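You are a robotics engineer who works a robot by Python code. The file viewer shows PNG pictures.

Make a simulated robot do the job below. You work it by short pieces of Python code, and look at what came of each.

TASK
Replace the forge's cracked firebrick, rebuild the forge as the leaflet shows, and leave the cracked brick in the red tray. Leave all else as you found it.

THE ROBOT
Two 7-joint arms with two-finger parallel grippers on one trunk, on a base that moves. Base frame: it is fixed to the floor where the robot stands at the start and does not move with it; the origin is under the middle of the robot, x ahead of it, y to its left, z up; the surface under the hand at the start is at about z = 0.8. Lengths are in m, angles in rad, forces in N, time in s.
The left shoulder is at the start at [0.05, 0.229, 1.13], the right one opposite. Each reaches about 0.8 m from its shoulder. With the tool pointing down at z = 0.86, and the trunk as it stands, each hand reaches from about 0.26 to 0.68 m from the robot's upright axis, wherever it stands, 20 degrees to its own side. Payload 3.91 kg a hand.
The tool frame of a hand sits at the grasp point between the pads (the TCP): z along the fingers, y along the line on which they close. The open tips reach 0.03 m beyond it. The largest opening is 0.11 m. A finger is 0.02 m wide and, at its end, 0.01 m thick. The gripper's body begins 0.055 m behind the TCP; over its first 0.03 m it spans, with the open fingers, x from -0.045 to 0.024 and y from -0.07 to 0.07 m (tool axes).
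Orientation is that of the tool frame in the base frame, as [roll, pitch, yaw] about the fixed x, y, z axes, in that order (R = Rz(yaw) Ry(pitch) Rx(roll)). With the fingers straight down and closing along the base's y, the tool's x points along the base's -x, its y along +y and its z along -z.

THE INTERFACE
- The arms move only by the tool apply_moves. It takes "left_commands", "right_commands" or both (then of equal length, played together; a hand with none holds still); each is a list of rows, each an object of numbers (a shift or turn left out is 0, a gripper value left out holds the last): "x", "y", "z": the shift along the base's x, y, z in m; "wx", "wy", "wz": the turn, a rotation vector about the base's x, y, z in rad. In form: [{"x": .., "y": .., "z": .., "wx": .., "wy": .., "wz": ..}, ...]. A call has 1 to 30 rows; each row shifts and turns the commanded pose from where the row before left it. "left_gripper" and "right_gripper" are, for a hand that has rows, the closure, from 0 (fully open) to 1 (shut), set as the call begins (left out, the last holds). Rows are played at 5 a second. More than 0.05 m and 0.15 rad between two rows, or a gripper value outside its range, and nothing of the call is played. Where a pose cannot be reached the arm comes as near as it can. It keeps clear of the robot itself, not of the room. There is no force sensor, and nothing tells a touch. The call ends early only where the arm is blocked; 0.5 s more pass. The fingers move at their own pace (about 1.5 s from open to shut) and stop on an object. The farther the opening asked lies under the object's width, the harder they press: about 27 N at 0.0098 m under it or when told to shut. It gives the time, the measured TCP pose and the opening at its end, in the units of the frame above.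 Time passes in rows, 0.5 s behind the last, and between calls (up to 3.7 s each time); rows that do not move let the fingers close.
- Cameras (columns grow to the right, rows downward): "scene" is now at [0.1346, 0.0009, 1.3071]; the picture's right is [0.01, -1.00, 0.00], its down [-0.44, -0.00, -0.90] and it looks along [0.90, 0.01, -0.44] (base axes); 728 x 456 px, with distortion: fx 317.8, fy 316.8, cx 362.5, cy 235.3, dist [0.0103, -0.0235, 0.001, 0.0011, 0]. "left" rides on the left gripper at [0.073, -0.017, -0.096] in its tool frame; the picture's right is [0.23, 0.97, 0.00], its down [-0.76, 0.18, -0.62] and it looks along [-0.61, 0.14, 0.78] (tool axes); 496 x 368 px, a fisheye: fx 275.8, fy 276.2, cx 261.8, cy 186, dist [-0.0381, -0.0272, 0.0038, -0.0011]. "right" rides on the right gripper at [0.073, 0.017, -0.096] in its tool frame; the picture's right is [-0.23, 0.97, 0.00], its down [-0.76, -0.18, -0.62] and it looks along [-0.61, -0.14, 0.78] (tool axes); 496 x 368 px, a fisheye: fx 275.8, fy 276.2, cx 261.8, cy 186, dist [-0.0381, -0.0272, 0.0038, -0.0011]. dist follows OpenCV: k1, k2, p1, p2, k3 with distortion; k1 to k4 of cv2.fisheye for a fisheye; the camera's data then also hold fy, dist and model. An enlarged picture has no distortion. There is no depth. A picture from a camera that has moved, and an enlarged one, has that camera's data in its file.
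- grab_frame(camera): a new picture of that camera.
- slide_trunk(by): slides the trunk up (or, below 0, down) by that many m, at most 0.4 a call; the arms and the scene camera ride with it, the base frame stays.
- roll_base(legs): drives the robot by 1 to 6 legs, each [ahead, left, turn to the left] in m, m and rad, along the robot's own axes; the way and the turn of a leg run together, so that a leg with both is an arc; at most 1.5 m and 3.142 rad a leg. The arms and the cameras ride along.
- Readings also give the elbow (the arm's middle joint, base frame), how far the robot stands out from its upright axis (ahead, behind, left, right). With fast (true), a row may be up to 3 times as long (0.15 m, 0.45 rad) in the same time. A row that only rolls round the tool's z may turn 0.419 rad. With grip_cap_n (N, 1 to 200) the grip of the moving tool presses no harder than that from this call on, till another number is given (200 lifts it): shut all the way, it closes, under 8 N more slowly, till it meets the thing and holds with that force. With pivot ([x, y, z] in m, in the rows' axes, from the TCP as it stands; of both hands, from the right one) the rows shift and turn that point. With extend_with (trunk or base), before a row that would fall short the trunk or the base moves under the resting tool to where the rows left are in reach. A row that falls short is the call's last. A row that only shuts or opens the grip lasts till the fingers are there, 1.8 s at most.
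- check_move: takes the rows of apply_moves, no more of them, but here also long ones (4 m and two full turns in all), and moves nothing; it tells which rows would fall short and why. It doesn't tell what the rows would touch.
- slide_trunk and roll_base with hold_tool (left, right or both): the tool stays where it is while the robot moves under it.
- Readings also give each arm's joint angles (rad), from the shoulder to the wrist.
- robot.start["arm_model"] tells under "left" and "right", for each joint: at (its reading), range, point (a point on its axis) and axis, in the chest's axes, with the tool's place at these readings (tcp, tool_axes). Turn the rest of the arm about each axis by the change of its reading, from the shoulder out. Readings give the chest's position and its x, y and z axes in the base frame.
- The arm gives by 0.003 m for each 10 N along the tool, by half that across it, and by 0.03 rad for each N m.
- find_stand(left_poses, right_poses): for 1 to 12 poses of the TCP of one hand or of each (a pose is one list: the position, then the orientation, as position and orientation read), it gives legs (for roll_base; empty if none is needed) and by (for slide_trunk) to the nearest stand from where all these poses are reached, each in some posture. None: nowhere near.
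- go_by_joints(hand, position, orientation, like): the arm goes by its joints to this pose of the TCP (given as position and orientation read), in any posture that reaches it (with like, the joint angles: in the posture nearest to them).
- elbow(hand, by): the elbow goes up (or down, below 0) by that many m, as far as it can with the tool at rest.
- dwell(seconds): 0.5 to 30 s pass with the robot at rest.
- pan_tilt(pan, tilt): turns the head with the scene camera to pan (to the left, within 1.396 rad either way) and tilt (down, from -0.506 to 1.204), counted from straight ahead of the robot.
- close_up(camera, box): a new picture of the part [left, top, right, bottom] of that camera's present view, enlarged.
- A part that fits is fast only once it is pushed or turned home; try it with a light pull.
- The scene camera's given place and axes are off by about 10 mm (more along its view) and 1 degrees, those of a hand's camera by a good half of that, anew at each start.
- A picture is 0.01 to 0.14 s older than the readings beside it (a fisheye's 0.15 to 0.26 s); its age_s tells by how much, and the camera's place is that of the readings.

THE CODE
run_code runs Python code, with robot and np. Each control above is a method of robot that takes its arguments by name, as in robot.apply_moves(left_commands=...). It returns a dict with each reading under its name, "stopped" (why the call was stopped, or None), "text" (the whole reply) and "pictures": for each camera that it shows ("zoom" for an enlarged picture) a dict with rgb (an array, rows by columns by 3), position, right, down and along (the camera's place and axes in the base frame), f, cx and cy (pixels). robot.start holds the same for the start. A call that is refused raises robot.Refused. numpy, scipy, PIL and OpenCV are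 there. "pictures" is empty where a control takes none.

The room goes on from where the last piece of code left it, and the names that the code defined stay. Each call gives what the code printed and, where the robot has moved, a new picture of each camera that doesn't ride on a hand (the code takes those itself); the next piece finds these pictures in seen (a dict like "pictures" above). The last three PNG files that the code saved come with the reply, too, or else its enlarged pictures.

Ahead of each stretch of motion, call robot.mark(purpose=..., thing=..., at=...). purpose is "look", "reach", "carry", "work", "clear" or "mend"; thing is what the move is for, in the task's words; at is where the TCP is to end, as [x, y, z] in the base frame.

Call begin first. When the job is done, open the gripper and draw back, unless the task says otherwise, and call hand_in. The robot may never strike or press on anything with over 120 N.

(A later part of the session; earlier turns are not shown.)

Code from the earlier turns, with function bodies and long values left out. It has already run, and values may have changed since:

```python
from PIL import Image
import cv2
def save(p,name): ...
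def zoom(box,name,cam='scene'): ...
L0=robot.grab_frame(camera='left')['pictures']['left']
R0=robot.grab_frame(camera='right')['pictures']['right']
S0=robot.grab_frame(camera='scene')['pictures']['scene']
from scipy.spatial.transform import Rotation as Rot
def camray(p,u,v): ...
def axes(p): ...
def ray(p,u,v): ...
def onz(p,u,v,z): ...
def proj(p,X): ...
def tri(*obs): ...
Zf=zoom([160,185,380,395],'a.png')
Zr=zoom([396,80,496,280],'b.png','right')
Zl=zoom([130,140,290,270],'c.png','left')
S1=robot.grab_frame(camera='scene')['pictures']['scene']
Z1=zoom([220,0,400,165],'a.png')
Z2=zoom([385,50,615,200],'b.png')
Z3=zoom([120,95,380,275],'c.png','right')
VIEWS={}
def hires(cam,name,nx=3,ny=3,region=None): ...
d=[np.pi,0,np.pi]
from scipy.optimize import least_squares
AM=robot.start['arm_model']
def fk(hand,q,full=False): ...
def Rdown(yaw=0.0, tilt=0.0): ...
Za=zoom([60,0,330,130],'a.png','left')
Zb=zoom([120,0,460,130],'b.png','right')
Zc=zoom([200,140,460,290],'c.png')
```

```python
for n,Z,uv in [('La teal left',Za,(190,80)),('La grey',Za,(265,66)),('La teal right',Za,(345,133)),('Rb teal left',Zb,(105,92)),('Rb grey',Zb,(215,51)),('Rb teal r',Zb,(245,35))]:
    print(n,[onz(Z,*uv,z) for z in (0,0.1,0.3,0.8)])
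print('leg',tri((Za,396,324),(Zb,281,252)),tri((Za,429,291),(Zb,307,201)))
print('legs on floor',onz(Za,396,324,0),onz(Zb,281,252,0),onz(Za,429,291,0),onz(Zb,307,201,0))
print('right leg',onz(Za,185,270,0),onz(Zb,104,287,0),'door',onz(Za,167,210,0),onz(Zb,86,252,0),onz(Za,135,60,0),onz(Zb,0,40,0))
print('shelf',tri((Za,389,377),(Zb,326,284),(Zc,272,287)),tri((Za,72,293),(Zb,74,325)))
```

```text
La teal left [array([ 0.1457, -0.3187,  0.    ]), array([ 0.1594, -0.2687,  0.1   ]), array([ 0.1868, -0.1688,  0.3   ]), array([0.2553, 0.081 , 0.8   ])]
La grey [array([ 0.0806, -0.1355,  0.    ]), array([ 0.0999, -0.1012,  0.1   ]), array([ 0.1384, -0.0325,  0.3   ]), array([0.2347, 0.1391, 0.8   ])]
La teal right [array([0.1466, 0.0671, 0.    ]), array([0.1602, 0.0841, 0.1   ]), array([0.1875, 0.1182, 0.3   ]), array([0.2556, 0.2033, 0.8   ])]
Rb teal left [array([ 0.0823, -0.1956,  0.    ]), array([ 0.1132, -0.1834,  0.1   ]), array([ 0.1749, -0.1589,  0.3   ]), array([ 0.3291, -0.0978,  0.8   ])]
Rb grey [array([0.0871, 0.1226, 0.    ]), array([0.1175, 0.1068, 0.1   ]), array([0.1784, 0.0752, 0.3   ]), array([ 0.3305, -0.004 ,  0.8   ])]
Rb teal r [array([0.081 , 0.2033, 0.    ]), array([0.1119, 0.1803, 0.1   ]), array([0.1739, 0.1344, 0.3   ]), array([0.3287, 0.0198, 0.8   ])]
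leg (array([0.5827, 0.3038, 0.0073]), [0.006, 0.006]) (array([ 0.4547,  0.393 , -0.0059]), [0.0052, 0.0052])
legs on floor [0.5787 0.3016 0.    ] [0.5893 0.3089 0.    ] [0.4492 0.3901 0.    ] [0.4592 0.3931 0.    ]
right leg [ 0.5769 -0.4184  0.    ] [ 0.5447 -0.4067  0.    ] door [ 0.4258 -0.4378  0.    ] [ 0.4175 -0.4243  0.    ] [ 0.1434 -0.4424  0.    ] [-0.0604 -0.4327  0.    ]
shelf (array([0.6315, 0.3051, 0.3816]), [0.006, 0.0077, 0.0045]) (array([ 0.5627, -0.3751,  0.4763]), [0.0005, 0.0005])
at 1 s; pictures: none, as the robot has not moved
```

```python
def chestT(x,y,h,z=1.13): return np.array([x,y,z]),Rot.from_euler('z',h).as_matrix()
def ik(hand,P,R,q0,ch,w=0.02,elbow_z=None):
    c,Rc=ch;Pl=Rc.T@(np.array(P)-c);Rl=Rc.T@R;rg=np.array(AM[hand]['range'])
    q0=np.clip(q0,rg[:,0]+1e-3,rg[:,1]-1e-3)
    def f(q):
        p,r,pts=fk(hand,q,True)
        e=np.r_[(p-Pl)*30,Rot.from_matrix(r@Rl.T).as_rotvec()*6,w*(q-q0)]
        if elbow_z is not None: e=np.r_[e,(pts[3][2]-elbow_z)*0.5]
        return e
    s=least_squares(f,q0,bounds=(rg[:,0],rg[:,1]));p,r,pts=fk(hand,s.x,True)
    return s.x,round(float(np.linalg.norm(p-Pl)),4),round(float(Rot.from_matrix(r@Rl.T).magnitude()),3),c+Rc@pts[3]
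ST=chestT(0.29,0.10,0.12)
rng=np.random.default_rng(0)
sols=[]
for k in range(14):
    rg=np.array(AM['left']['range']);q0=rng.uniform(rg[:,0],rg[:,1]);q0[:2]=[1.5,0.5]
    q,e,a,el=ik('left',[0.87,0.29,0.98],Rdown(),q0,ST,w=0.002,elbow_z=0.02)
    if e<0.002 and a<0.01: print('BL',q,el)
qR=np.array(AM['right']['at'])
for n,P,R in [('BR',[0.86,0.175,0.98],Rdown()),('FR',[0.6,0.185,0.98],Rdown()),('FL',[0.6,0.3,0.98],Rdown()),('Lbar',[0.735,0.295,0.98],Rdown()),('spare',[0.61,-0.07,0.86],Rdown(-1.2)),('spare+',[0.61,-0.07,0.86],Rdown(1.9)),('batten',[0.89,-0.36,0.82],Rdown(-1.57)),('board',[0.62,-0.25,0.81],Rdown()),('park',[0.62,-0.38,0.83],Rdown())]:
    print(n,*ik('right',P,R,qR,ST,elbow_z=0.02))
```

```text
BL [ 1.6352  0.2693 -1.5529  0.9492 -1.5409  1.6355 -2.5798] [0.606  0.4325 1.1499]
BL [ 1.6354  0.2693 -1.5534  0.9492 -1.5404  1.6352 -2.5798] [0.606  0.4325 1.15  ]
BL [ 1.6345  0.2692 -1.5511  0.9491  1.5994 -1.6364  0.5617] [0.606  0.4325 1.1498]
BL [ 1.6349  0.2692 -1.5519  0.9491  1.6001 -1.636   0.5617] [0.606  0.4325 1.1498]
BL [ 1.6359  0.2693 -1.5545  0.9492 -1.5395  1.6347 -2.5798] [0.606  0.4325 1.1501]
BL [ 1.6344  0.2692 -1.5509  0.9491  1.5992 -1.6364  0.5617] [0.606  0.4325 1.1497]
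BL [ 1.6341  0.2692 -1.5503  0.9491  1.5987 -1.6367  0.5617] [0.606  0.4325 1.1497]
BR [ 1.6236 -0.0233 -1.5162  0.809  -1.5694  1.6458 -2.1879] 0.0 0.0 [ 0.6705 -0.0574  1.1474]
FR [ 1.6263  0.1313 -1.4901  1.9024 -1.49    1.6359 -1.2457] 0.0 0.0 [ 0.6767 -0.105   1.1488]
FL [ 1.629  -0.2326 -1.4963  1.4504 -1.5219  1.6382 -1.3349] 0.0 0.0 [0.6505 0.0043 1.1487]
Lbar [ 1.6276 -0.2444 -1.5075  0.9801 -1.5526  1.6426 -1.7947] 0.0 0.0 [0.649  0.0077 1.148 ]
spare [ 1.6731  1.0281 -2.0247  2.3915 -1.8082  1.2845 -0.436 ] 0.0 0.0 [ 0.5719 -0.3547  1.1392]
spare+ [ 2.104   0.6089 -2.5656  2.4843 -1.9697  0.9153 -3.002 ] 0.0216 0.155 [ 0.6184 -0.2606  1.2479]
batten [ 1.5571  0.8296 -2.1847  0.695  -1.0713  1.1797 -1.6842] 0.0 0.0 [ 0.6127 -0.3109  1.1154]
board [ 1.1886  1.6033 -1.6907  2.2016 -1.8736  1.164  -2.3612] 0.0 0.0 [ 0.4123 -0.4286  1.1241]
park [ 1.2548  1.8121 -1.6889  1.9396 -1.6576  1.1475 -2.88  ] 0.0 0.0 [ 0.3512 -0.4312  1.1448]
at 1 s; pictures: none, as the robot has not moved
```

```python
def show(r,keys=('clock','right_position','right_orientation','right_finger_gap','right_joint angles','right_elbow','robot x, y, heading','chest position','stands out')):
    print('stopped:',r['stopped'],'|',' ; '.join(f"{k.replace('right_','')}={r[k]}" for k in keys if k in r))
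robot.mark(purpose='reach',thing='burner of the forge',at=[0.663,0.026,1.1175])
r=robot.slide_trunk(by=0.08);show(r)
r=robot.roll_base(legs=[[0.16,0.10,0.0]]);print(r['text'])
V=hires('scene','S2',4,2,(0,0,728,250));V=hires('left','L1',3,2,(20,20,480,270));V=hires('right','R1',3,2,(20,20,490,270))
save(VIEWS['L1']['full'],'a.png');save(VIEWS['R1']['full'],'b.png')
```

```text
stopped: None | clock=2.9 ; position=[0.5027, -0.0744, 1.118] ; orientation=[-3.141, 0.0, 3.141] ; finger_gap=0.1101 ; joint angles=[1.639, 0.361, -1.36, 1.421, -1.541, 1.813, -2.072] ; elbow=[0.3432, -0.3183, 1.2361] ; robot x, y, heading=[0.0044, 0.0016, -0.001] ; chest position=[0.0004, -0.0001, 1.2105] ; stands out=[0.55, 0.295, 0.541, 0.388]
clock: 4.8
left_position: [0.5388, 0.3832, 1.1559]
left_orientation: [-3.141, -0.001, -3.141]
left_finger_gap: 0.1102
left_joint angles: [-0.414, 2.232, 0.6, 2.011, 2.152, -1.4, 0.721]
left_elbow: [0.3032, 0.5662, 1.385]
right_position: [0.6635, 0.0266, 1.1178]
right_orientation: [-3.141, 0.0, -3.141]
right_finger_gap: 0.1101
right_joint angles: [1.641, 0.361, -1.358, 1.421, -1.541, 1.815, -2.072]
right_elbow: [0.5051, -0.2197, 1.2333]
trunk travel left (down, up): [-0.43, 0.073]
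robot x, y, heading: [0.1566, 0.0998, -0.0]
stands out: [0.55, 0.295, 0.542, 0.387]
chest position: [0.1588, 0.1001, 1.2096]
chest axes: [[1.0, 0.0015, -0.0003], [-0.0015, 1.0, -0.0003], [0.0003, 0.0003, 1.0]]
head pan, tilt: [0.15, 0.998]
at 5 s; pictures: scene, a.png, b.png
```

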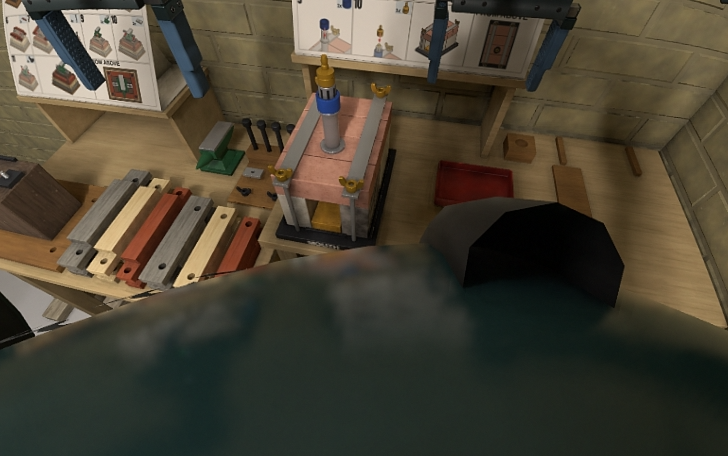

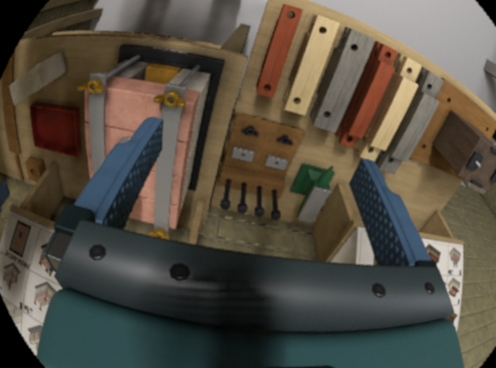

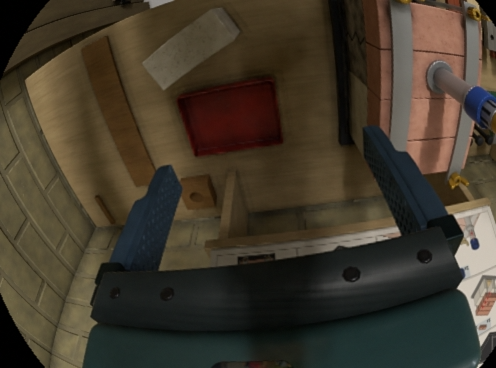

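```python
CAL={c:np.zeros(6) for c in('scene','left','right')}
VOFF={}
def pose(V,cal=None,off=None):
    p=V['full'];A=axes(p);c=CAL[V['cam']] if cal is None else cal
    o=np.array(p['position'])+A@c[3:];R=A@Rot.from_rotvec(c[:3]).as_matrix()
    if off is not None: o=o+off[3:];R=Rot.from_rotvec(off[:3]).as_matrix()@R
    return o,R
def epi(o1,d1,o2,d2):
    b=o2-o1;b=b/np.linalg.norm(b);n=np.cross(d1,d2)@b
    return n/np.sqrt(np.sum(np.cross(b,d1)**2,1)+np.sum(np.cross(b,d2)**2,1)+1e-9)
def depth(o1,d1,o2,d2):
    b=o2-o1;c=np.sum(d1*d2,1);p=d1@b;q=d2@b
    return (p-c*q)/(1-c*c+1e-12),(c*p-q)/(1-c*c+1e-12)
bf=cv2.BFMatcher()
RAW={}
def rs(d): 
    d=d/(d.sum(1,keepdims=True)+1e-6);return np.sqrt(d).astype(np.float32)
def rawmatch(a,b):
    if (a,b) not in RAW:
        m=bf.knnMatch(rs(VIEWS[a]['des']),rs(VIEWS[b]['des']),k=2)
        RAW[(a,b)]=np.array([(x.queryIdx,x.trainIdx) for x,y in m if x.distance<0.8*y.distance]).reshape(-1,2)
    return RAW[(a,b)]
def gate(a,b,tol):
    m=rawmatch(a,b);A,B=VIEWS[a],VIEWS[b];o1,R1=pose(A,None,VOFF.get(a));o2,R2=pose(B,None,VOFF.get(b))
    r1=A['rays'][m[:,0]];r2=B['rays'][m[:,1]];d1=r1@R1.T;d2=r2@R2.T
    e=epi(o1,d1,o2,d2);t1,t2=depth(o1,d1,o2,d2);X=o1+d1*t1[:,None]
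    ok=(abs(e)<tol)&(t1>0.08)&(t2>0.08)&(t1<1.6)&(t2<1.6)&(X[:,2]>-0.05)&(X[:,0]<1.15)
    if A['cam']==B['cam']: ok&=np.linalg.norm(r1-r2,axis=1)>0.01
    return r1[ok],r2[ok],e[ok]
import itertools
names=list(VIEWS)
for a,b in itertools.combinations(names,2):
    r1,r2,e=gate(a,b,0.03);print(a,b,len(rawmatch(a,b)),len(e),np.round(np.percentile(e,[25,50,75])*1e3,1) if len(e) else '')
```

```text
S1 L0 291 194 [-9.8 -5.9  0.5]
S1 R0 187 90 [-0.9  4.7 15.3]
S1 S2 763 525 [-0.   0.3  0.4]
S1 L1 210 119 [-11.2  -8.4  -7.8]
S1 R1 130 27 [-8.6 -8.3 -4.8]
L0 R0 120 19 [3.8 4.9 7.8]
L0 S2 268 141 [6.3 7.  9.1]
L0 L1 477 179 [-3.3 -2.8 -2.3]
L0 R1 96 16 [1.7 5.1 9. ]
R0 S2 69 6 [-7.1 -0.4 14.7]
R0 L1 83 2 [-1.9 -0.5  0.8]
R0 R1 228 38 [-0.5 -0.1  6.2]
S2 L1 394 270 [-11.   -8.6  -4.4]
S2 R1 220 109 [-4.4 -0.  13. ]
L1 R1 142 27 [ 1.9  9.  10.7]
at 5 s; pictures: none, as the robot has not moved
```

```python
MAN={}
def BA(names,tols=(0.03,0.006,0.002),cap=150,verbose=True,sv=(0.0007,0.0005),pairs=None):
    cams=['scene','left','right']
    sig=np.r_[[0.0175]*3,[0.01,0.01,0.015],([0.01]*3+[0.006]*3)*2,([sv[0]]*3+[sv[1]]*3)*len(names)]
    for tol in tols:
        M={}
        for a,b in (pairs or itertools.combinations(names,2)):
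            r1,r2,e=gate(a,b,tol)
            if len(e)>=8:
                i=np.random.default_rng(0).permutation(len(e))[:cap];M[(a,b)]=(r1[i],r2[i])
        for k,v in MAN.items():
            if k[0] in names and k[1] in names: M[k+('m',)]=v
        sc=max(tol/6,0.0004)
        def unpack(x): return {c:x[6*i:6*i+6] for i,c in enumerate(cams)},{n:x[18+6*i:24+6*i] for i,n in enumerate(names)}
        def res(x,parts=False):
            cal,off=unpack(x);P={n:pose(VIEWS[n],cal[VIEWS[n]['cam']],off[n]) for n in names};out={}
            for k,(r1,r2) in M.items():
                (o1,R1),(o2,R2)=P[k[0]],P[k[1]];out[k]=epi(o1,r1@R1.T,o2,r2@R2.T)
            if parts: return out
            e=np.concatenate(list(out.values()))/sc
            e=np.sign(e)*np.sqrt(np.log1p(e*e))*(sc/max(sc,0.0006))
            return np.r_[e,x/sig]
        x0=np.r_[np.concatenate([CAL[c] for c in cams]),np.concatenate([VOFF.get(n,np.zeros(6)) for n in names])]
        s=least_squares(res,x0,x_scale=sig,max_nfev=40)
        cal,off=unpack(s.x);CAL.update(cal);VOFF.update(off)
    sd=np.sqrt(np.diag(np.linalg.inv(s.jac.T@s.jac)))
    for i,c in enumerate(cams): print(c,CAL[c]*1e3,'sd',np.round(sd[6*i:6*i+6]*1e3,1))
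    if verbose:
        for k,e in res(s.x,True).items(): print(k,len(e),round(np.median(abs(e))*1e3,2),end=' | ')
        print()
        for n in names: print(n,np.round(VOFF[n]*1e3,1))
BA(list(VIEWS))
```

```text
scene [ 7.0015  1.6632  5.9778 -4.1555  4.5099 21.4669] sd [3.1 5.9 2.3 4.1 4.  4.2]
left [-0.7232  1.5701  8.9763 -1.986   4.0072  1.2608] sd [2.8 5.9 2.6 3.9 3.9 4.2]
right [-1.1576  1.7596 -3.2266 -1.6646 -2.0868 -4.3105] sd [4.4 5.  2.3 4.  4.  4.2]
('S1', 'L0') 150 0.21 | ('S1', 'R0') 78 0.24 | ('S1', 'S2') 150 0.08 | ('S1', 'L1') 113 0.14 | ('S1', 'R1') 20 0.1 | ('L0', 'R0') 14 0.86 | ('L0', 'S2') 124 0.17 | ('L0', 'L1') 150 0.22 | ('R0', 'R1') 25 0.23 | ('S2', 'L1') 150 0.15 | ('S2', 'R1') 89 0.21 | ('L1', 'R1') 16 0.24 | 
S1 [ 0.1 -0.3 -0.1 -0.3  0.1  0.3]
L0 [ 0.3  0.4 -0.7  0.6 -0.2 -0.4]
R0 [-0.4  0.2  0.7 -0.3 -0.1  0.2]
S2 [-0.1  0.2  0.   0.3 -0.1 -0.3]
L1 [-0.2 -0.4  0.7 -0.6  0.2  0.4]
R1 [ 0.4 -0.2 -0.6  0.3  0.1 -0.2]
at 5 s; pictures: none, as the robot has not moved
```

```python
def C(p,cam=None,view=None):
    cam=cam or p['cam'];view=view or p.get('view')
    o,R=pose(dict(full=p,cam=cam),None,VOFF.get(view));q=dict(p);q.update(position=o,right=R[:,0],down=R[:,1],along=R[:,2]);return q
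CUR={}
def zoom(box,name=None,cam='scene'):
    p=robot.close_up(camera=cam,box=[int(round(b)) for b in box])['pictures']['zoom'];p['cam']=cam;p['view']=CUR.get(cam)
    if name: save(p,name)
    return p
for p,c,v in[(Zf,'scene',None),(Zr,'right','R0'),(Zl,'left','L0'),(Z1,'scene','S1'),(Z2,'scene','S1'),(Z3,'right','R0'),(S0,'scene',None),(S1,'scene','S1'),(L0,'left','L0'),(R0,'right','R0'),(Za,'left','L0'),(Zb,'right','R0')]: p['cam']=c;p['view']=v
def T3(*obs): 
    X,e=tri(*[(C(p),u,v) for p,u,v in obs]);return X,e
def Z(p,u,v,z): return onz(C(p),u,v,z)
CUR.update(scene='S2',left='L1',right='R1')
A1=zoom([265,45,415,255],'a.png');A2=zoom([65,40,235,245],'b.png','left');A3=zoom([340,0,496,200],'c.png','right')
```

```text
at 5 s; pictures: a.png, b.png, c.png
```

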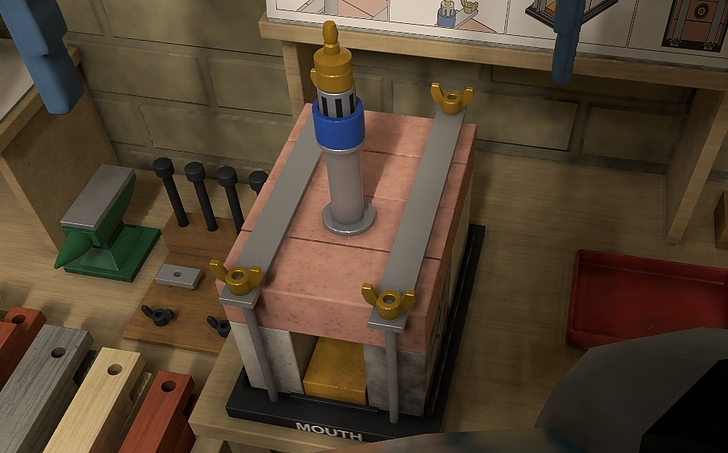

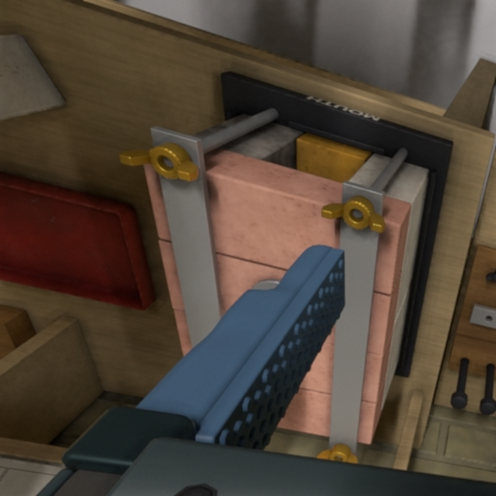

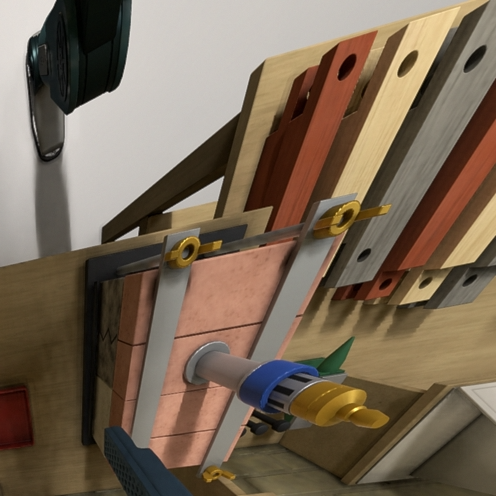

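```python
print('FR',T3((A1,389,298),(A2,165,161),(A3,187,252),(Z1,347,186),(Zr,418,208)))
print('FL',T3((A1,237,275),(A2,358,213),(A3,345,217),(Z1,169,167)))
print('BR',T3((A1,452,96),(Zf,424,103),(Z1,448,12)))
print('BL',T3((A2,340,457),(A3,213,473),(Zr,355,455)))
print('nipple',T3((A1,329,23),(A3,387,420),(Zf,297,35)))
print('flange',T3((A1,348,214),(A3,209,364),(Zf,326,184),(Z1,314,124)))
print('roof FR top',T3((A1,429,312),(A2,145,160),(Z1,394,208),(Zr,340,207)))
print('roof FL top',T3((A1,214,284),(A2,409,204),(Z1,148,192)))
print('roof BR top',T3((A1,477,125),(Z1,481,47),(Zf,446,124)))
print('base FL',T3((A1,226,408),(A2,452,143),(Z1,179,384),(Zf,195,388)))
print('base FR',T3((A2,221,71),(A3,85,260),(Z1,431,421),(Zr,137,82)))
print('base BR',T3((A1,485,226),(A3,84,445),(Z1,509,208)))
print('table FL',T3((A1,187,423),(A2,491,134),(Z1,135,406),(A3,273,207)))
print('neigh',T3((A3,263,60),(L0,308,82),(S1,213,231)))
print('knee',[Z(A3,75,112,z) for z in(0.3,0.35,0.4)],Z(A3,45,160,0))
B1=zoom([425,120,655,215],'a.png');B2=zoom([70,0,300,230],'b.png','right');B3=zoom([280,20,560,170],'c.png')
```

```text
FR (array([0.5861, 0.1802, 0.9669]), [0.001, 0.0007, 0.0006, 0.0002, 0.0007])
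FL (array([0.5927, 0.2898, 0.9664]), [0.0009, 0.0008, 0.0003, 0.0])
BR (array([0.8316, 0.1653, 0.9662]), [0.001, 0.0037, 0.0029])
BL (array([0.8382, 0.2728, 0.963 ]), [0.002, 0.0029, 0.0043])
nipple (array([0.68  , 0.2275, 1.1021]), [0.0016, 0.0008, 0.002])
flange (array([0.6823, 0.2286, 0.9549]), [0.0015, 0.0006, 0.0037, 0.0026])
roof FR top (array([0.5909, 0.1569, 0.9531]), [0.0039, 0.0036, 0.0018, 0.0044])
roof FL top (array([0.5931, 0.3132, 0.9483]), [0.005, 0.008, 0.0035])
roof BR top (array([0.8184, 0.14  , 0.9486]), [0.0008, 0.0013, 0.002])
base FL (array([0.5758, 0.3292, 0.8161]), [0.0011, 0.0018, 0.0012, 0.0019])
base FR (array([0.565 , 0.1384, 0.8093]), [0.0014, 0.0003, 0.0039, 0.004])
base BR (array([0.8423, 0.1241, 0.8134]), [0.0004, 0.0016, 0.0012])
table FL (array([0.5656, 0.364 , 0.7992]), [0.0013, 0.0025, 0.0002, 0.0028])
neigh (array([0.4321, 0.3799, 0.692 ]), [0.0012, 0.0014, 0.0024])
knee [array([0.289 , 0.2456, 0.3   ]), array([0.3052, 0.2345, 0.35  ]), array([0.3214, 0.2234, 0.4   ])] [0.2575 0.2118 0.    ]
at 5 s; pictures: a.png, b.png, c.png
```

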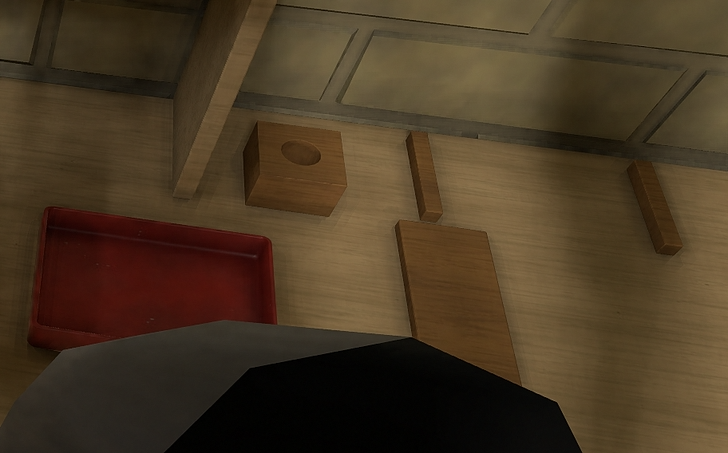

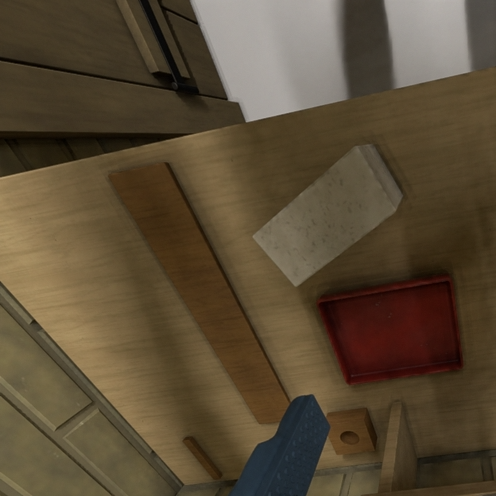

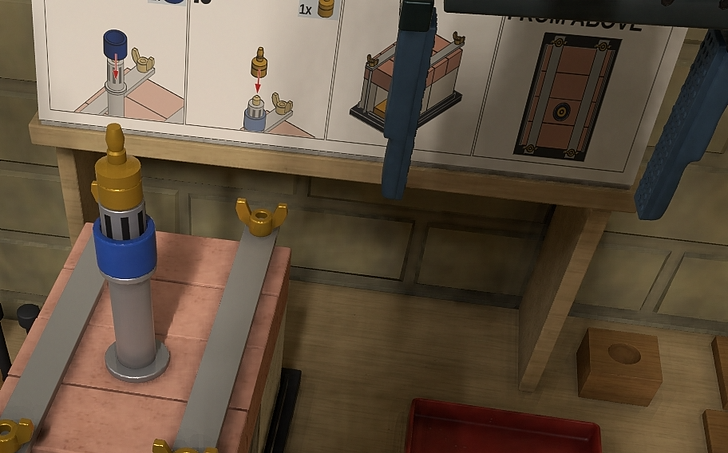

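```python
R1=VIEWS['R1']['full'];R1['cam']='right';R1['view']='R1';L1=VIEWS['L1']['full'];L1['cam']='left';L1['view']='L1';S2=VIEWS['S2']['full'];S2['cam']='scene';S2['view']='S2'
print('ledge L',T3((B3,30,123),(Zf,272,66),(A1,259,21)))
print('ledge R',T3((B3,640,197),(R1,206,243)))
print('stand foot',T3((B1,174,196),(B3,519,391),(Z2,194,105)))
print('block hole',T3((B1,301,153),(B2,349,437),(Z2,309,60),(B3,624,353)))
print('block top FL',T3((B1,259,176),(B2,366,418),(Z2,268,84)))
print('bat1 F',T3((B1,431,212),(Z2,426,112)),Z(B1,431,221,0.797),'B',Z(B1,418,132,0.81))
print('bat2 F',T3((B1,672,245),(B2,188,439),(Z2,641,138)),'B',T3((B1,642,161),(B2,218,479),(Z2,624,74)))
print('board',T3((B1,399,221),(Z2,397,120)),T3((B1,486,232),(B2,261,423),(Z2,474,126)),T3((B2,110,172),(Z2,521,417),(Z3,50,143)),T3((B2,166,162),(Z2,419,404),(Z3,120,132)))
print('spare top',T3((B2,253,237),(Z2,311,207),(Z3,247,245)),T3((B2,297,287),(Z2,280,157),(Z3,282,289)),T3((B2,396,208),(Z2,103,180),(Z3,425,222)),T3((B2,357,146),(Z2,126,231),(Z3,398,169)))
print('spare bot',T3((Z2,107,343),(Z3,373,114)))
print('tray rim',T3((B1,46,208),(B2,463,372),(Z2,73,103)),T3((B1,271,237),(B2,347,384),(Z2,276,124)),T3((B1,27,333),(B2,452,276),(Z2,51,192)),Z(B2,318,297,0.82))
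print('leaflet top',T3((S0,224,83),(S0,224,83),(L1,10,200)) if 0 else '')
print('wall',Z(S2,661,151,0.797),Z(B2,0,283,0.797),Z(B2,185,485,0.797),Z(B2,243,124,0),Z(B2,195,5,0))
```

```text
ledge L (array([0.8631, 0.3404, 1.0011]), [0.0003, 0.0014, 0.0011])
ledge R (array([ 0.8246, -0.0846,  1.0035]), [0.0013, 0.0013])
stand foot (array([ 0.8608, -0.0715,  0.7986]), [0.001, 0.0003, 0.0008])
block hole (array([ 0.8884, -0.1552,  0.8269]), [0.0002, 0.0006, 0.0007, 0.0011])
block top FL (array([ 0.8683, -0.1254,  0.8167]), [0.0025, 0.0019, 0.0011])
bat1 F (array([ 0.8636, -0.2517,  0.8058]), [0.0003, 0.0003]) [ 0.8646 -0.2566  0.797 ] B [ 0.947  -0.2559  0.81  ]
bat2 F (array([ 0.8558, -0.4139,  0.803 ]), [0.0016, 0.0015, 0.0002]) B (array([ 0.9469, -0.4221,  0.8026]), [0.0004, 0.0008, 0.0006])
board (array([ 0.8545, -0.2294,  0.8027]), [0.0002, 0.0002]) (array([ 0.851 , -0.2867,  0.8038]), [0.0014, 0.0018, 0.0008]) (array([ 0.5413, -0.2656,  0.8055]), [0.0011, 0.0015, 0.0004]) (array([ 0.546 , -0.2086,  0.8035]), [0.0002, 0.0003, 0.0004])
spare top (array([ 0.6145, -0.1218,  0.8856]), [0.0004, 0.0005, 0.0008]) (array([ 0.6611, -0.1059,  0.8855]), [0.0008, 0.0007, 0.0005]) (array([0.6211, 0.0008, 0.8867]), [0.0007, 0.0005, 0.0005]) (array([ 0.577 , -0.0151,  0.8861]), [0.0001, 0.0003, 0.0003])
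spare bot (array([ 0.5768, -0.0159,  0.7991]), [0.0003, 0.0003])
tray rim (array([0.8252, 0.0248, 0.8114]), [0.0023, 0.0014, 0.0016]) (array([ 0.8057, -0.1277,  0.8204]), [0.0003, 0.0006, 0.0005]) (array([0.7025, 0.0341, 0.8162]), [0.0025, 0.0007, 0.0018]) [ 0.691  -0.1161  0.82  ]
leaflet top 
wall [ 0.9507 -0.5017  0.797 ] [ 0.6009 -0.4756  0.797 ] [ 0.9518 -0.493   0.797 ] [ 0.4436 -0.443   0.    ] [ 0.234  -0.4353  0.    ]
at 5 s; pictures: none, as the robot has not moved
```

```python
def cloud(a,b,tol=0.0008):
    r1,r2,e=gate(a,b,tol);(o1,Ra),(o2,Rb)=pose(VIEWS[a],None,VOFF.get(a)),pose(VIEWS[b],None,VOFF.get(b))
    d1=r1@Ra.T;d2=r2@Rb.T;t1,t2=depth(o1,d1,o2,d2);return (o1+d1*t1[:,None]+o2+d2*t2[:,None])/2
for a,b in [('S2','R1'),('S2','L1'),('L1','R1')]:
    X=cloud(a,b);k=(X[:,2]>1.0)&(X[:,0]>0.8)&(X[:,1]<0.36);print(a,b,k.sum());print(X[k][:12])
C1=zoom([190,160,350,290],'a.png','right');C2=zoom([400,150,496,280],'b.png','right');C3=zoom([0,150,130,290],'c.png','left')
```

```text
S2 R1 20
[[0.8681 0.2833 1.0086]
 [0.8787 0.2804 1.0404]
 [0.8768 0.2793 1.0369]
 [0.8789 0.2782 1.0414]
 [0.8744 0.2776 1.0285]
 [0.875  0.2754 1.03  ]
 [0.875  0.2754 1.03  ]
 [0.8766 0.273  1.0364]
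 [0.8742 0.2732 1.0287]
 [0.877  0.2667 1.0411]
 [0.8787 0.2619 1.0477]
 [0.8773 0.2608 1.0406]]
S2 L1 9
[[ 0.8512  0.0248  1.0096]
 [ 0.8513 -0.005   1.0149]
 [ 0.8513 -0.005   1.0149]
 [ 0.8562 -0.0067  1.0293]
 [ 0.8714 -0.0112  1.0748]
 [ 0.8484 -0.0298  1.0158]
 [ 0.8709 -0.0153  1.0752]
 [ 0.8709 -0.0153  1.0752]
 [ 0.8585 -0.0288  1.0404]]
L1 R1 0
[]
at 5 s; pictures: a.png, b.png, c.png
```

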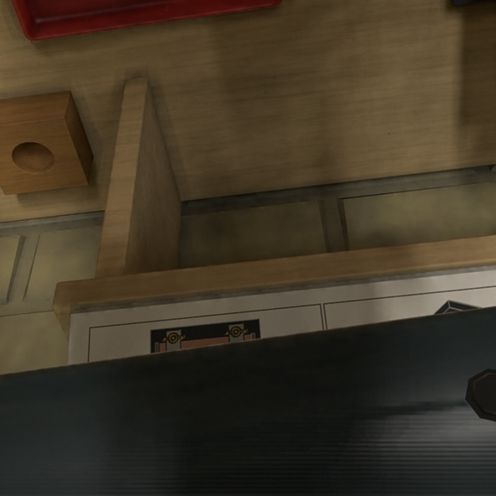

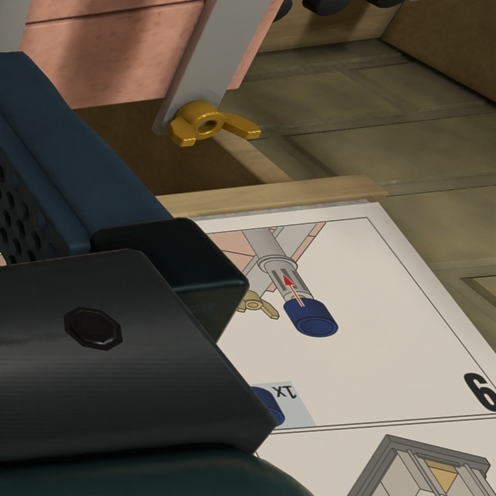

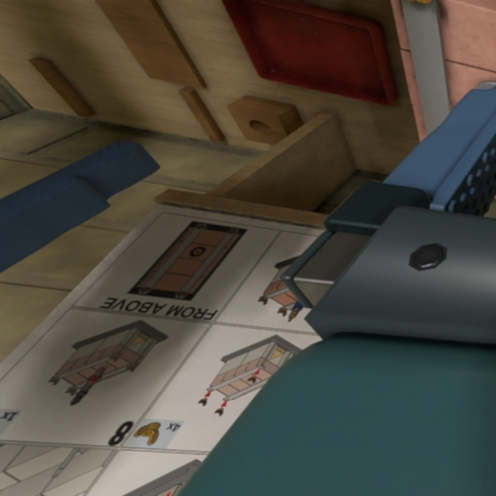

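```python
D1=zoom([285,45,400,117],'a.png');
print('ledge L top',T3((B3,30,123),(C2,386,195),(Zf,272,66)),'bot',T3((B3,32,142),(C2,367,176),(Zf,274,78)))
print('ledge R top',T3((C1,55,306),(C3,155,200)),'bot',T3((C1,57,283),(C3,167,188)))
print('BL',T3((C2,209,124),(A2,340,457)),Z(C2,209,124,0.9665))
D2=zoom([305,50,350,160],'b.png');D3=zoom([420,50,496,130],'c.png','right')
```

```text
ledge L top (array([0.8691, 0.3422, 0.9984]), [0.0008, 0.0005, 0.0009]) bot (array([0.8681, 0.3429, 0.985 ]), [0.0009, 0.0007, 0.0011])
ledge R top (array([ 0.8435, -0.0923,  0.9961]), [0.0008, 0.0007]) bot (array([ 0.8412, -0.093 ,  0.9833]), [0.0005, 0.0005])
BL (array([0.8352, 0.2751, 0.9646]), [0.0004, 0.0004]) [0.8338 0.2734 0.9665]
at 5 s; pictures: a.png, b.png, c.png
```

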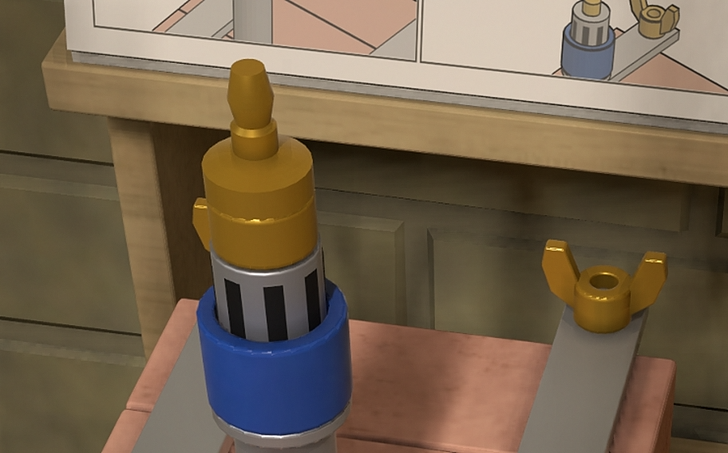

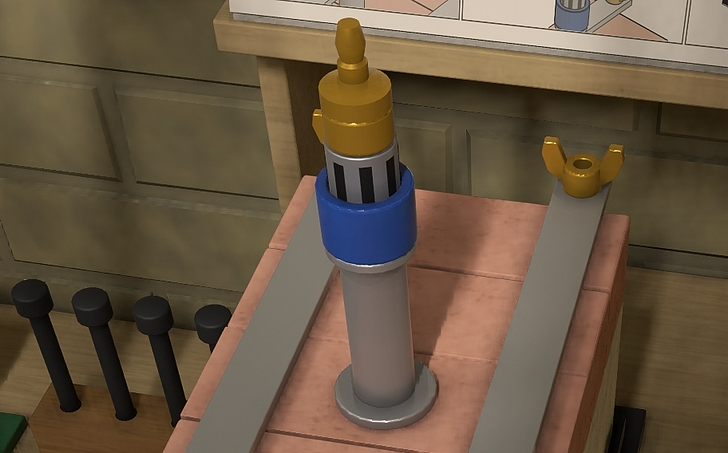

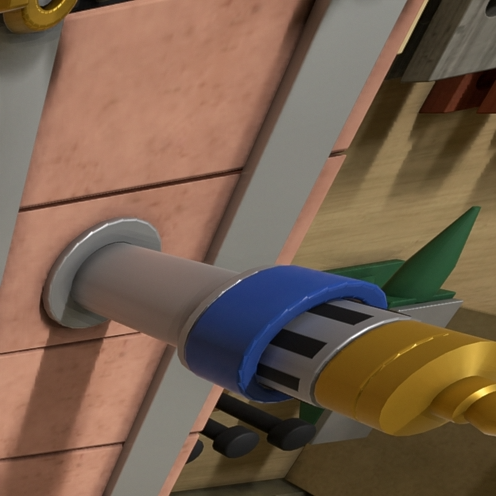

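```python
from scipy.spatial.transform import Slerp
LAST={}
def upd(r):
    LAST.clear();LAST.update(r);CUR.clear();return r
def meas(): return np.array(LAST['right_position']),Rot.from_euler('xyz',LAST['right_orientation']).as_matrix()
robot.mark(purpose='reach',thing='burner of the forge',at=[0.6635,0.0266,1.1178])
r=upd(robot.roll_base(legs=[[0.10,0.056,0.3]],hold_tool='right'));print(r['text'])
r=upd(robot.pan_tilt(pan=-0.55,tilt=0.8));show(r)
```

```text
clock: 7.8
left_position: [0.5275, 0.5527, 1.1547]
left_orientation: [-3.14, 0.0, -2.84]
left_finger_gap: 0.1102
left_joint angles: [-0.414, 2.232, 0.6, 2.011, 2.154, -1.4, 0.721]
left_elbow: [0.2478, 0.6578, 1.3847]
right_position: [0.6617, 0.0247, 1.1165]
right_orientation: [3.141, -0.004, -3.137]
right_finger_gap: 0.1101
right_joint angles: [1.574, 1.136, -1.216, 2.175, -1.358, 1.862, -1.773]
right_elbow: [0.5876, -0.2523, 1.218]
trunk travel left (down, up): [-0.43, 0.073]
robot x, y, heading: [0.2531, 0.1683, 0.301]
stands out: [0.428, 0.295, 0.541, 0.568]
chest position: [0.2482, 0.1708, 1.2108]
chest axes: [[0.955, 0.2965, -0.0004], [-0.2965, 0.955, -0.0001], [0.0003, 0.0002, 1.0]]
head pan, tilt: [0.15, 0.998]
stopped: None | clock=9.2 ; position=[0.6615, 0.0247, 1.1167] ; orientation=[3.141, -0.004, -3.137] ; finger_gap=0.1101 ; joint angles=[1.574, 1.134, -1.216, 2.175, -1.358, 1.862, -1.773] ; elbow=[0.5876, -0.2523, 1.218] ; robot x, y, heading=[0.2531, 0.1683, 0.301] ; chest position=[0.2479, 0.1706, 1.2108] ; stands out=[0.428, 0.295, 0.541, 0.568]
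at 9 s; pictures: scene
```

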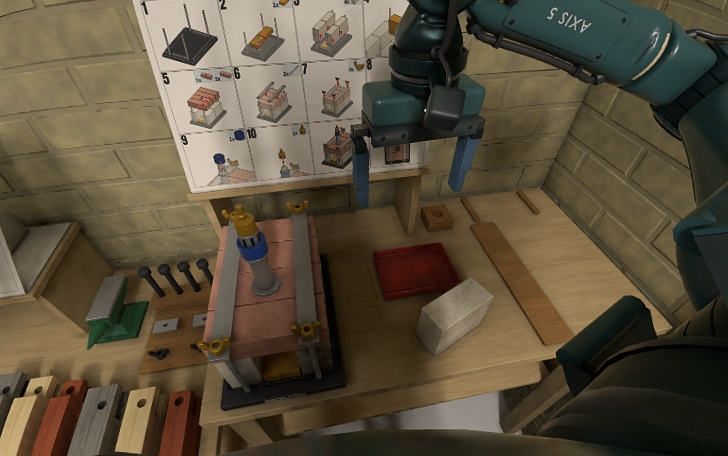

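```python
V=hires('scene','S3',4,3,(150,90,620,420));CUR['scene']='S3'
CMD={}
CMD['P'],CMD['R']=meas()
def plan(wps,v=0.04,w=0.13,blend=0.03,start=None,vend=0.35):
    """wps: list of (P,R); rounded corners, eased ends; returns poses"""
    P0,R0_=start or (CMD['P'],CMD['R'])
    Ps=[np.array(P0,float)]+[np.array(p,float) for p,_ in wps];Rs=[Rot.from_matrix(R0_)]+[Rot.from_matrix(r) for _,r in wps]
    n=len(Ps)-1;sl=Slerp(np.arange(n+1),Rot.concatenate(Rs))
    def at(s):
        i=min(int(s),n-1);return Ps[i]+(Ps[i+1]-Ps[i])*(s-i),sl(min(s,n))
    ln=[max(np.linalg.norm(Ps[i+1]-Ps[i]),1e-6) for i in range(n)]
    bl=blend if np.ndim(blend) else [blend]*n
    dense=[];s0=0
    for i in range(n):
        e=i+1-(min(0.5,bl[i]/ln[i]) if i<n-1 else 0)
        dense+=[at(s) for s in np.linspace(s0,e,60)]
        if i<n-1:
            s1=i+1+min(0.5,bl[i]/ln[i+1])
            for t in np.linspace(0,1,30):
                a=at(e+(i+1-e)*t);b=at(i+1+(s1-i-1)*t)
                dense.append((a[0]*(1-t)+b[0]*t,a[1]*Rot.from_rotvec((a[1].inv()*b[1]).as_rotvec()*t)))
            s0=s1
    PP=np.array([d[0] for d in dense]);RR=Rot.concatenate([d[1] for d in dense])
    c=np.maximum(np.linalg.norm(np.diff(PP,axis=0),axis=1)/v,(RR[1:]*RR[:-1].inv()).magnitude()/w)+1e-9
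    S=np.r_[0,np.cumsum(c)];T=S[-1];N=1
    while True:
        k=np.arange(N);sp=np.minimum(1,np.minimum(0.45+0.35*k,vend+0.3*(N-1-k)))
        if sp.sum()>=T: break
        N+=1
    s=np.cumsum(sp)/sp.sum()*T;s[-1]=T;sl2=Slerp(S,RR)
    return [(np.array([np.interp(t,S,PP[:,j]) for j in range(3)]),sl2(min(t,T)).as_matrix()) for t in s]
def torows(poses,start=None):
    P,R=start or (CMD['P'],CMD['R']);rows=[]
    for p,r in poses:
        dp=p-P;dw=Rot.from_matrix(r@R.T).as_rotvec();rows.append(dict(zip(('x','y','z','wx','wy','wz'),map(float,np.r_[dp,dw]))));P,R=p,r
    return rows
def chk(poses):
    st=max(1,int(np.ceil(len(poses)/30)));ps=poses[::-1][::st][::-1]
    t=robot.check_move(right_commands=torows(ps))['text'];print(len(poses),'rows:',t);return t
def closure(gap): return float(np.clip(1-gap/0.11,0,1))
def err():
    p,r=meas();return (p-CMD['P'])*1e3,Rot.from_matrix(r@CMD['R'].T).as_rotvec()*1e3
def play(poses,gap=None,quiet=False,**kw):
    for i in range(0,len(poses),30):
        ps=poses[i:i+30];a=dict(right_commands=torows(ps),**kw)
        if gap is not None: a['right_gripper']=closure(gap)
        r=upd(robot.apply_moves(**a))
        if r['stopped']:
            print('STOPPED',r['text']);CMD['P'],CMD['R']=meas();raise RuntimeError('stopped')
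        CMD['P'],CMD['R']=ps[-1]
    e=err()
    if not quiet: print(f"t={r['clock']} P={r['right_position']} gap={r['right_finger_gap']} dP={np.round(e[0],1)} dR={np.round(e[1],0)} q={r['right_joint angles']} el={r['right_elbow']} zc={r['chest position'][2]}")
    return r
def go(wps,gap=None,v=0.04,w=0.13,blend=0.03,vend=0.35,**kw): return play(plan(wps,v,w,blend,vend=vend),gap,**kw)
def grip(gap,**kw): return play([(CMD['P'].copy(),CMD['R'].copy())],gap,**kw)
def snap(name=None,cam='right'):
    p=robot.grab_frame(camera=cam)['pictures'][cam];p['cam']=cam;p['view']=CUR.get(cam)
    if name: save(p,name)
    return p
FY=np.radians(-3.55);FC=np.array([0.7107,0.2274,0])
def F(a,b,z): return FC+np.array([a*np.cos(FY)-b*np.sin(FY),a*np.sin(FY)+b*np.cos(FY),z])
Rb=Rdown(FY+np.pi/2,np.radians(60))
pre=plan([(F(-0.0285,-0.15,1.04),Rdown(1.0,0.7)),(F(-0.0285,-0.085,0.992),Rb)],blend=0.05)
chk(pre);chk(pre+plan([(F(-0.0285,-0.005,0.988),Rb),(F(-0.0285,-0.005,1.06),Rb),([0.74,-0.05,1.04],Rdown(1.0,1.047)),([0.885,-0.158,0.94],Rdown(0.7,1.047)),([0.885,-0.158,0.865],Rdown(0.7,1.047))],start=pre[-1]))
E1=zoom([215,195,315,305],'a.png')
```

```text
16 rows: right hand would fall short: row 13, 14 (row 13: joint 7 at its end (1 is at the shoulder); short by 0.015 m and 0.122 rad; another posture of the arm reaches the last pose; with extend_with the robot looks for a place from which the rows are in reach)
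35 rows: right hand would fall short: row 7, 8, 9, 12, 13, 14, 15, 16, 17, 18 (row 7: joint 7 at its end (1 is at the shoulder); short by 0.015 m and 0.122 rad; another posture of the arm reaches the last pose; with extend_with the robot looks for a place from which the rows are in reach)
at 9 s; pictures: scene, a.png
```

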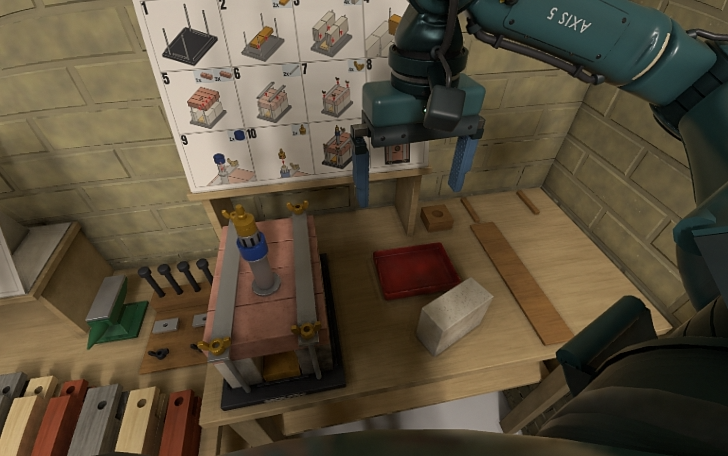

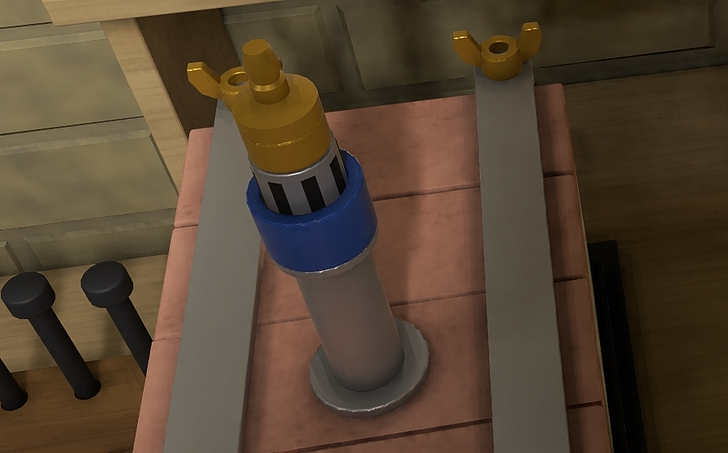

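```python
TB=-np.radians(62)
Rb=Rdown(FY-np.pi/2,TB)
pre=plan([(F(-0.0285,-0.15,1.05),Rdown(-1.1,-0.65)),(F(-0.0285,-0.075,0.995),Rb)],blend=0.05)
t1=chk(pre);t2=chk(pre+plan([(F(-0.0285,-0.005,0.988),Rb),(F(-0.0285,-0.005,1.06),Rb),([0.76,-0.08,1.04],Rdown(1.0-np.pi,TB)),([0.885,-0.158,0.94],Rdown(0.7-np.pi,TB)),([0.885,-0.158,0.865],Rdown(0.7-np.pi,TB))],start=pre[-1]))
if 'short' not in t1:
    robot.mark(purpose='reach',thing='burner',at=list(F(-0.0285,-0.005,0.988)))
    play(pre,gap=0.06)
    snap('a.png')
```

```text
17 rows: every row is in reach
36 rows: every row is in reach
t=13.1 P=[0.677, 0.1549, 0.9967] gap=0.0596 dP=[-0.6  0.6  1.7] dR=[1. 2. 3.] q=[1.005, 1.251, -1.379, 2.14, -1.169, 0.41, -0.84] el=[0.5449, -0.2791, 1.1502] zc=1.2083
at 13 s; pictures: scene, a.png
```

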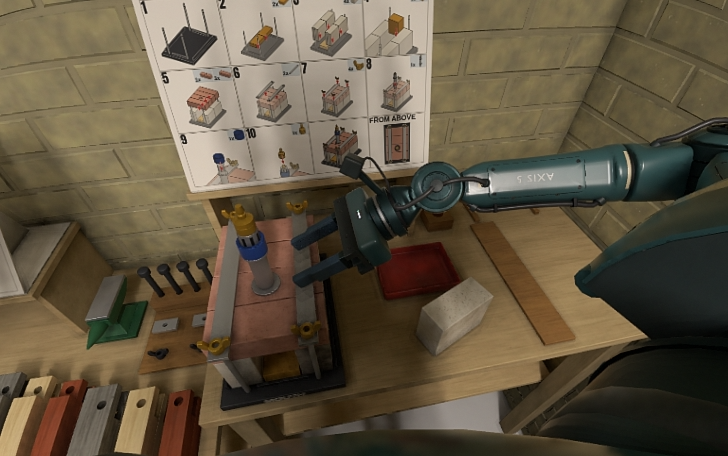

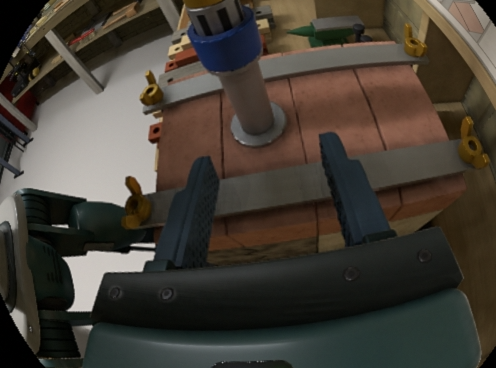

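```python
V=hires('right','R2',4,3,(100,10,496,260));CUR['right']='R2'
V=hires('scene','S4',2,2,(185,190,365,410));CUR['scene']='S4'
BA(list(VIEWS),tols=(0.015,0.004,0.0015))
N={}
N['FR']=zoom([105,170,170,235],'n1.png','right');N['FL']=zoom([120,60,185,125],'n2.png','right');N['BL']=zoom([385,10,450,75],'n3.png','right');N['BR']=zoom([431,110,496,175],'n4.png','right')
def mosaic(ps,name,cols=2):
    ims=[np.asarray(p['rgb']).astype(np.uint8) for p in ps]
    while len(ims)%cols: ims.append(ims[0]*0)
    Image.fromarray(np.vstack([np.hstack(ims[i:i+cols]) for i in range(0,len(ims),cols)])).save(name)
mosaic([N[k] for k in('FR','FL','BL','BR')],'a.png')
import os
for i in range(1,5): os.remove(f'n{i}.png')
G1=zoom([195,315,325,365],'b.png');G2=zoom([210,190,320,240],'c.png')
```

```text
scene [12.9515  3.0336  7.3574 -6.8072  9.4864 15.7966] sd [1.1 1.3 1.4 1.3 0.8 1.5]
left [-6.9927 -0.5252 10.4333  0.264   1.1768 -5.5425] sd [1.1 1.4 1.5 1.3 0.8 1.6]
right [ -7.0895   1.9669  -0.2511  -2.6244  -5.2059 -11.9565] sd [1.2 1.3 1.5 1.1 0.7 1.7]
('S1', 'L0') 150 0.19 | ('S1', 'R0') 78 0.21 | ('S1', 'S2') 150 0.08 | ('S1', 'L1') 113 0.13 | ('S1', 'R1') 20 0.12 | ('S1', 'S3') 22 0.26 | ('S1', 'S4') 17 0.29 | ('L0', 'R0') 10 0.21 | ('L0', 'S2') 119 0.17 | ('L0', 'L1') 150 0.21 | ('L0', 'S3') 15 0.35 | ('L0', 'S4') 20 0.36 | ('R0', 'R1') 25 0.17 | ('R0', 'S3') 16 0.08 | ('S2', 'L1') 150 0.15 | ('S2', 'R1') 85 0.2 | ('S2', 'S3') 150 0.19 | ('S2', 'R2') 11 0.1 | ('S2', 'S4') 45 0.16 | ('L1', 'R1') 16 0.31 | ('L1', 'S3') 29 0.31 | ('L1', 'R2') 14 0.21 | ('L1', 'S4') 21 0.26 | ('R1', 'S3') 107 0.18 | 
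S1 [ 0.2 -0.3 -0.4 -0.1  0.1  0. ]
L0 [ 0.3  0.5 -0.7  0.8 -0.  -0.8]
R0 [-0.3  0.4  0.8 -0.4  0.  -0.1]
S2 [ 0.1 -0.  -0.4  0.1 -0.5  0.2]
L1 [-0.3 -0.5  0.7 -0.8  0.   0.9]
R1 [ 0.3 -0.2 -0.8  0.1 -0.1  0.3]
S3 [-0.1  0.4  0.6  0.2  0.3 -0.1]
R2 [-0.2 -0.   0.   0.   0.1 -0.2]
S4 [-0.1  0.1  0.1 -0.   0.2 -0.1]
at 13 s; pictures: a.png, b.png, c.png
```

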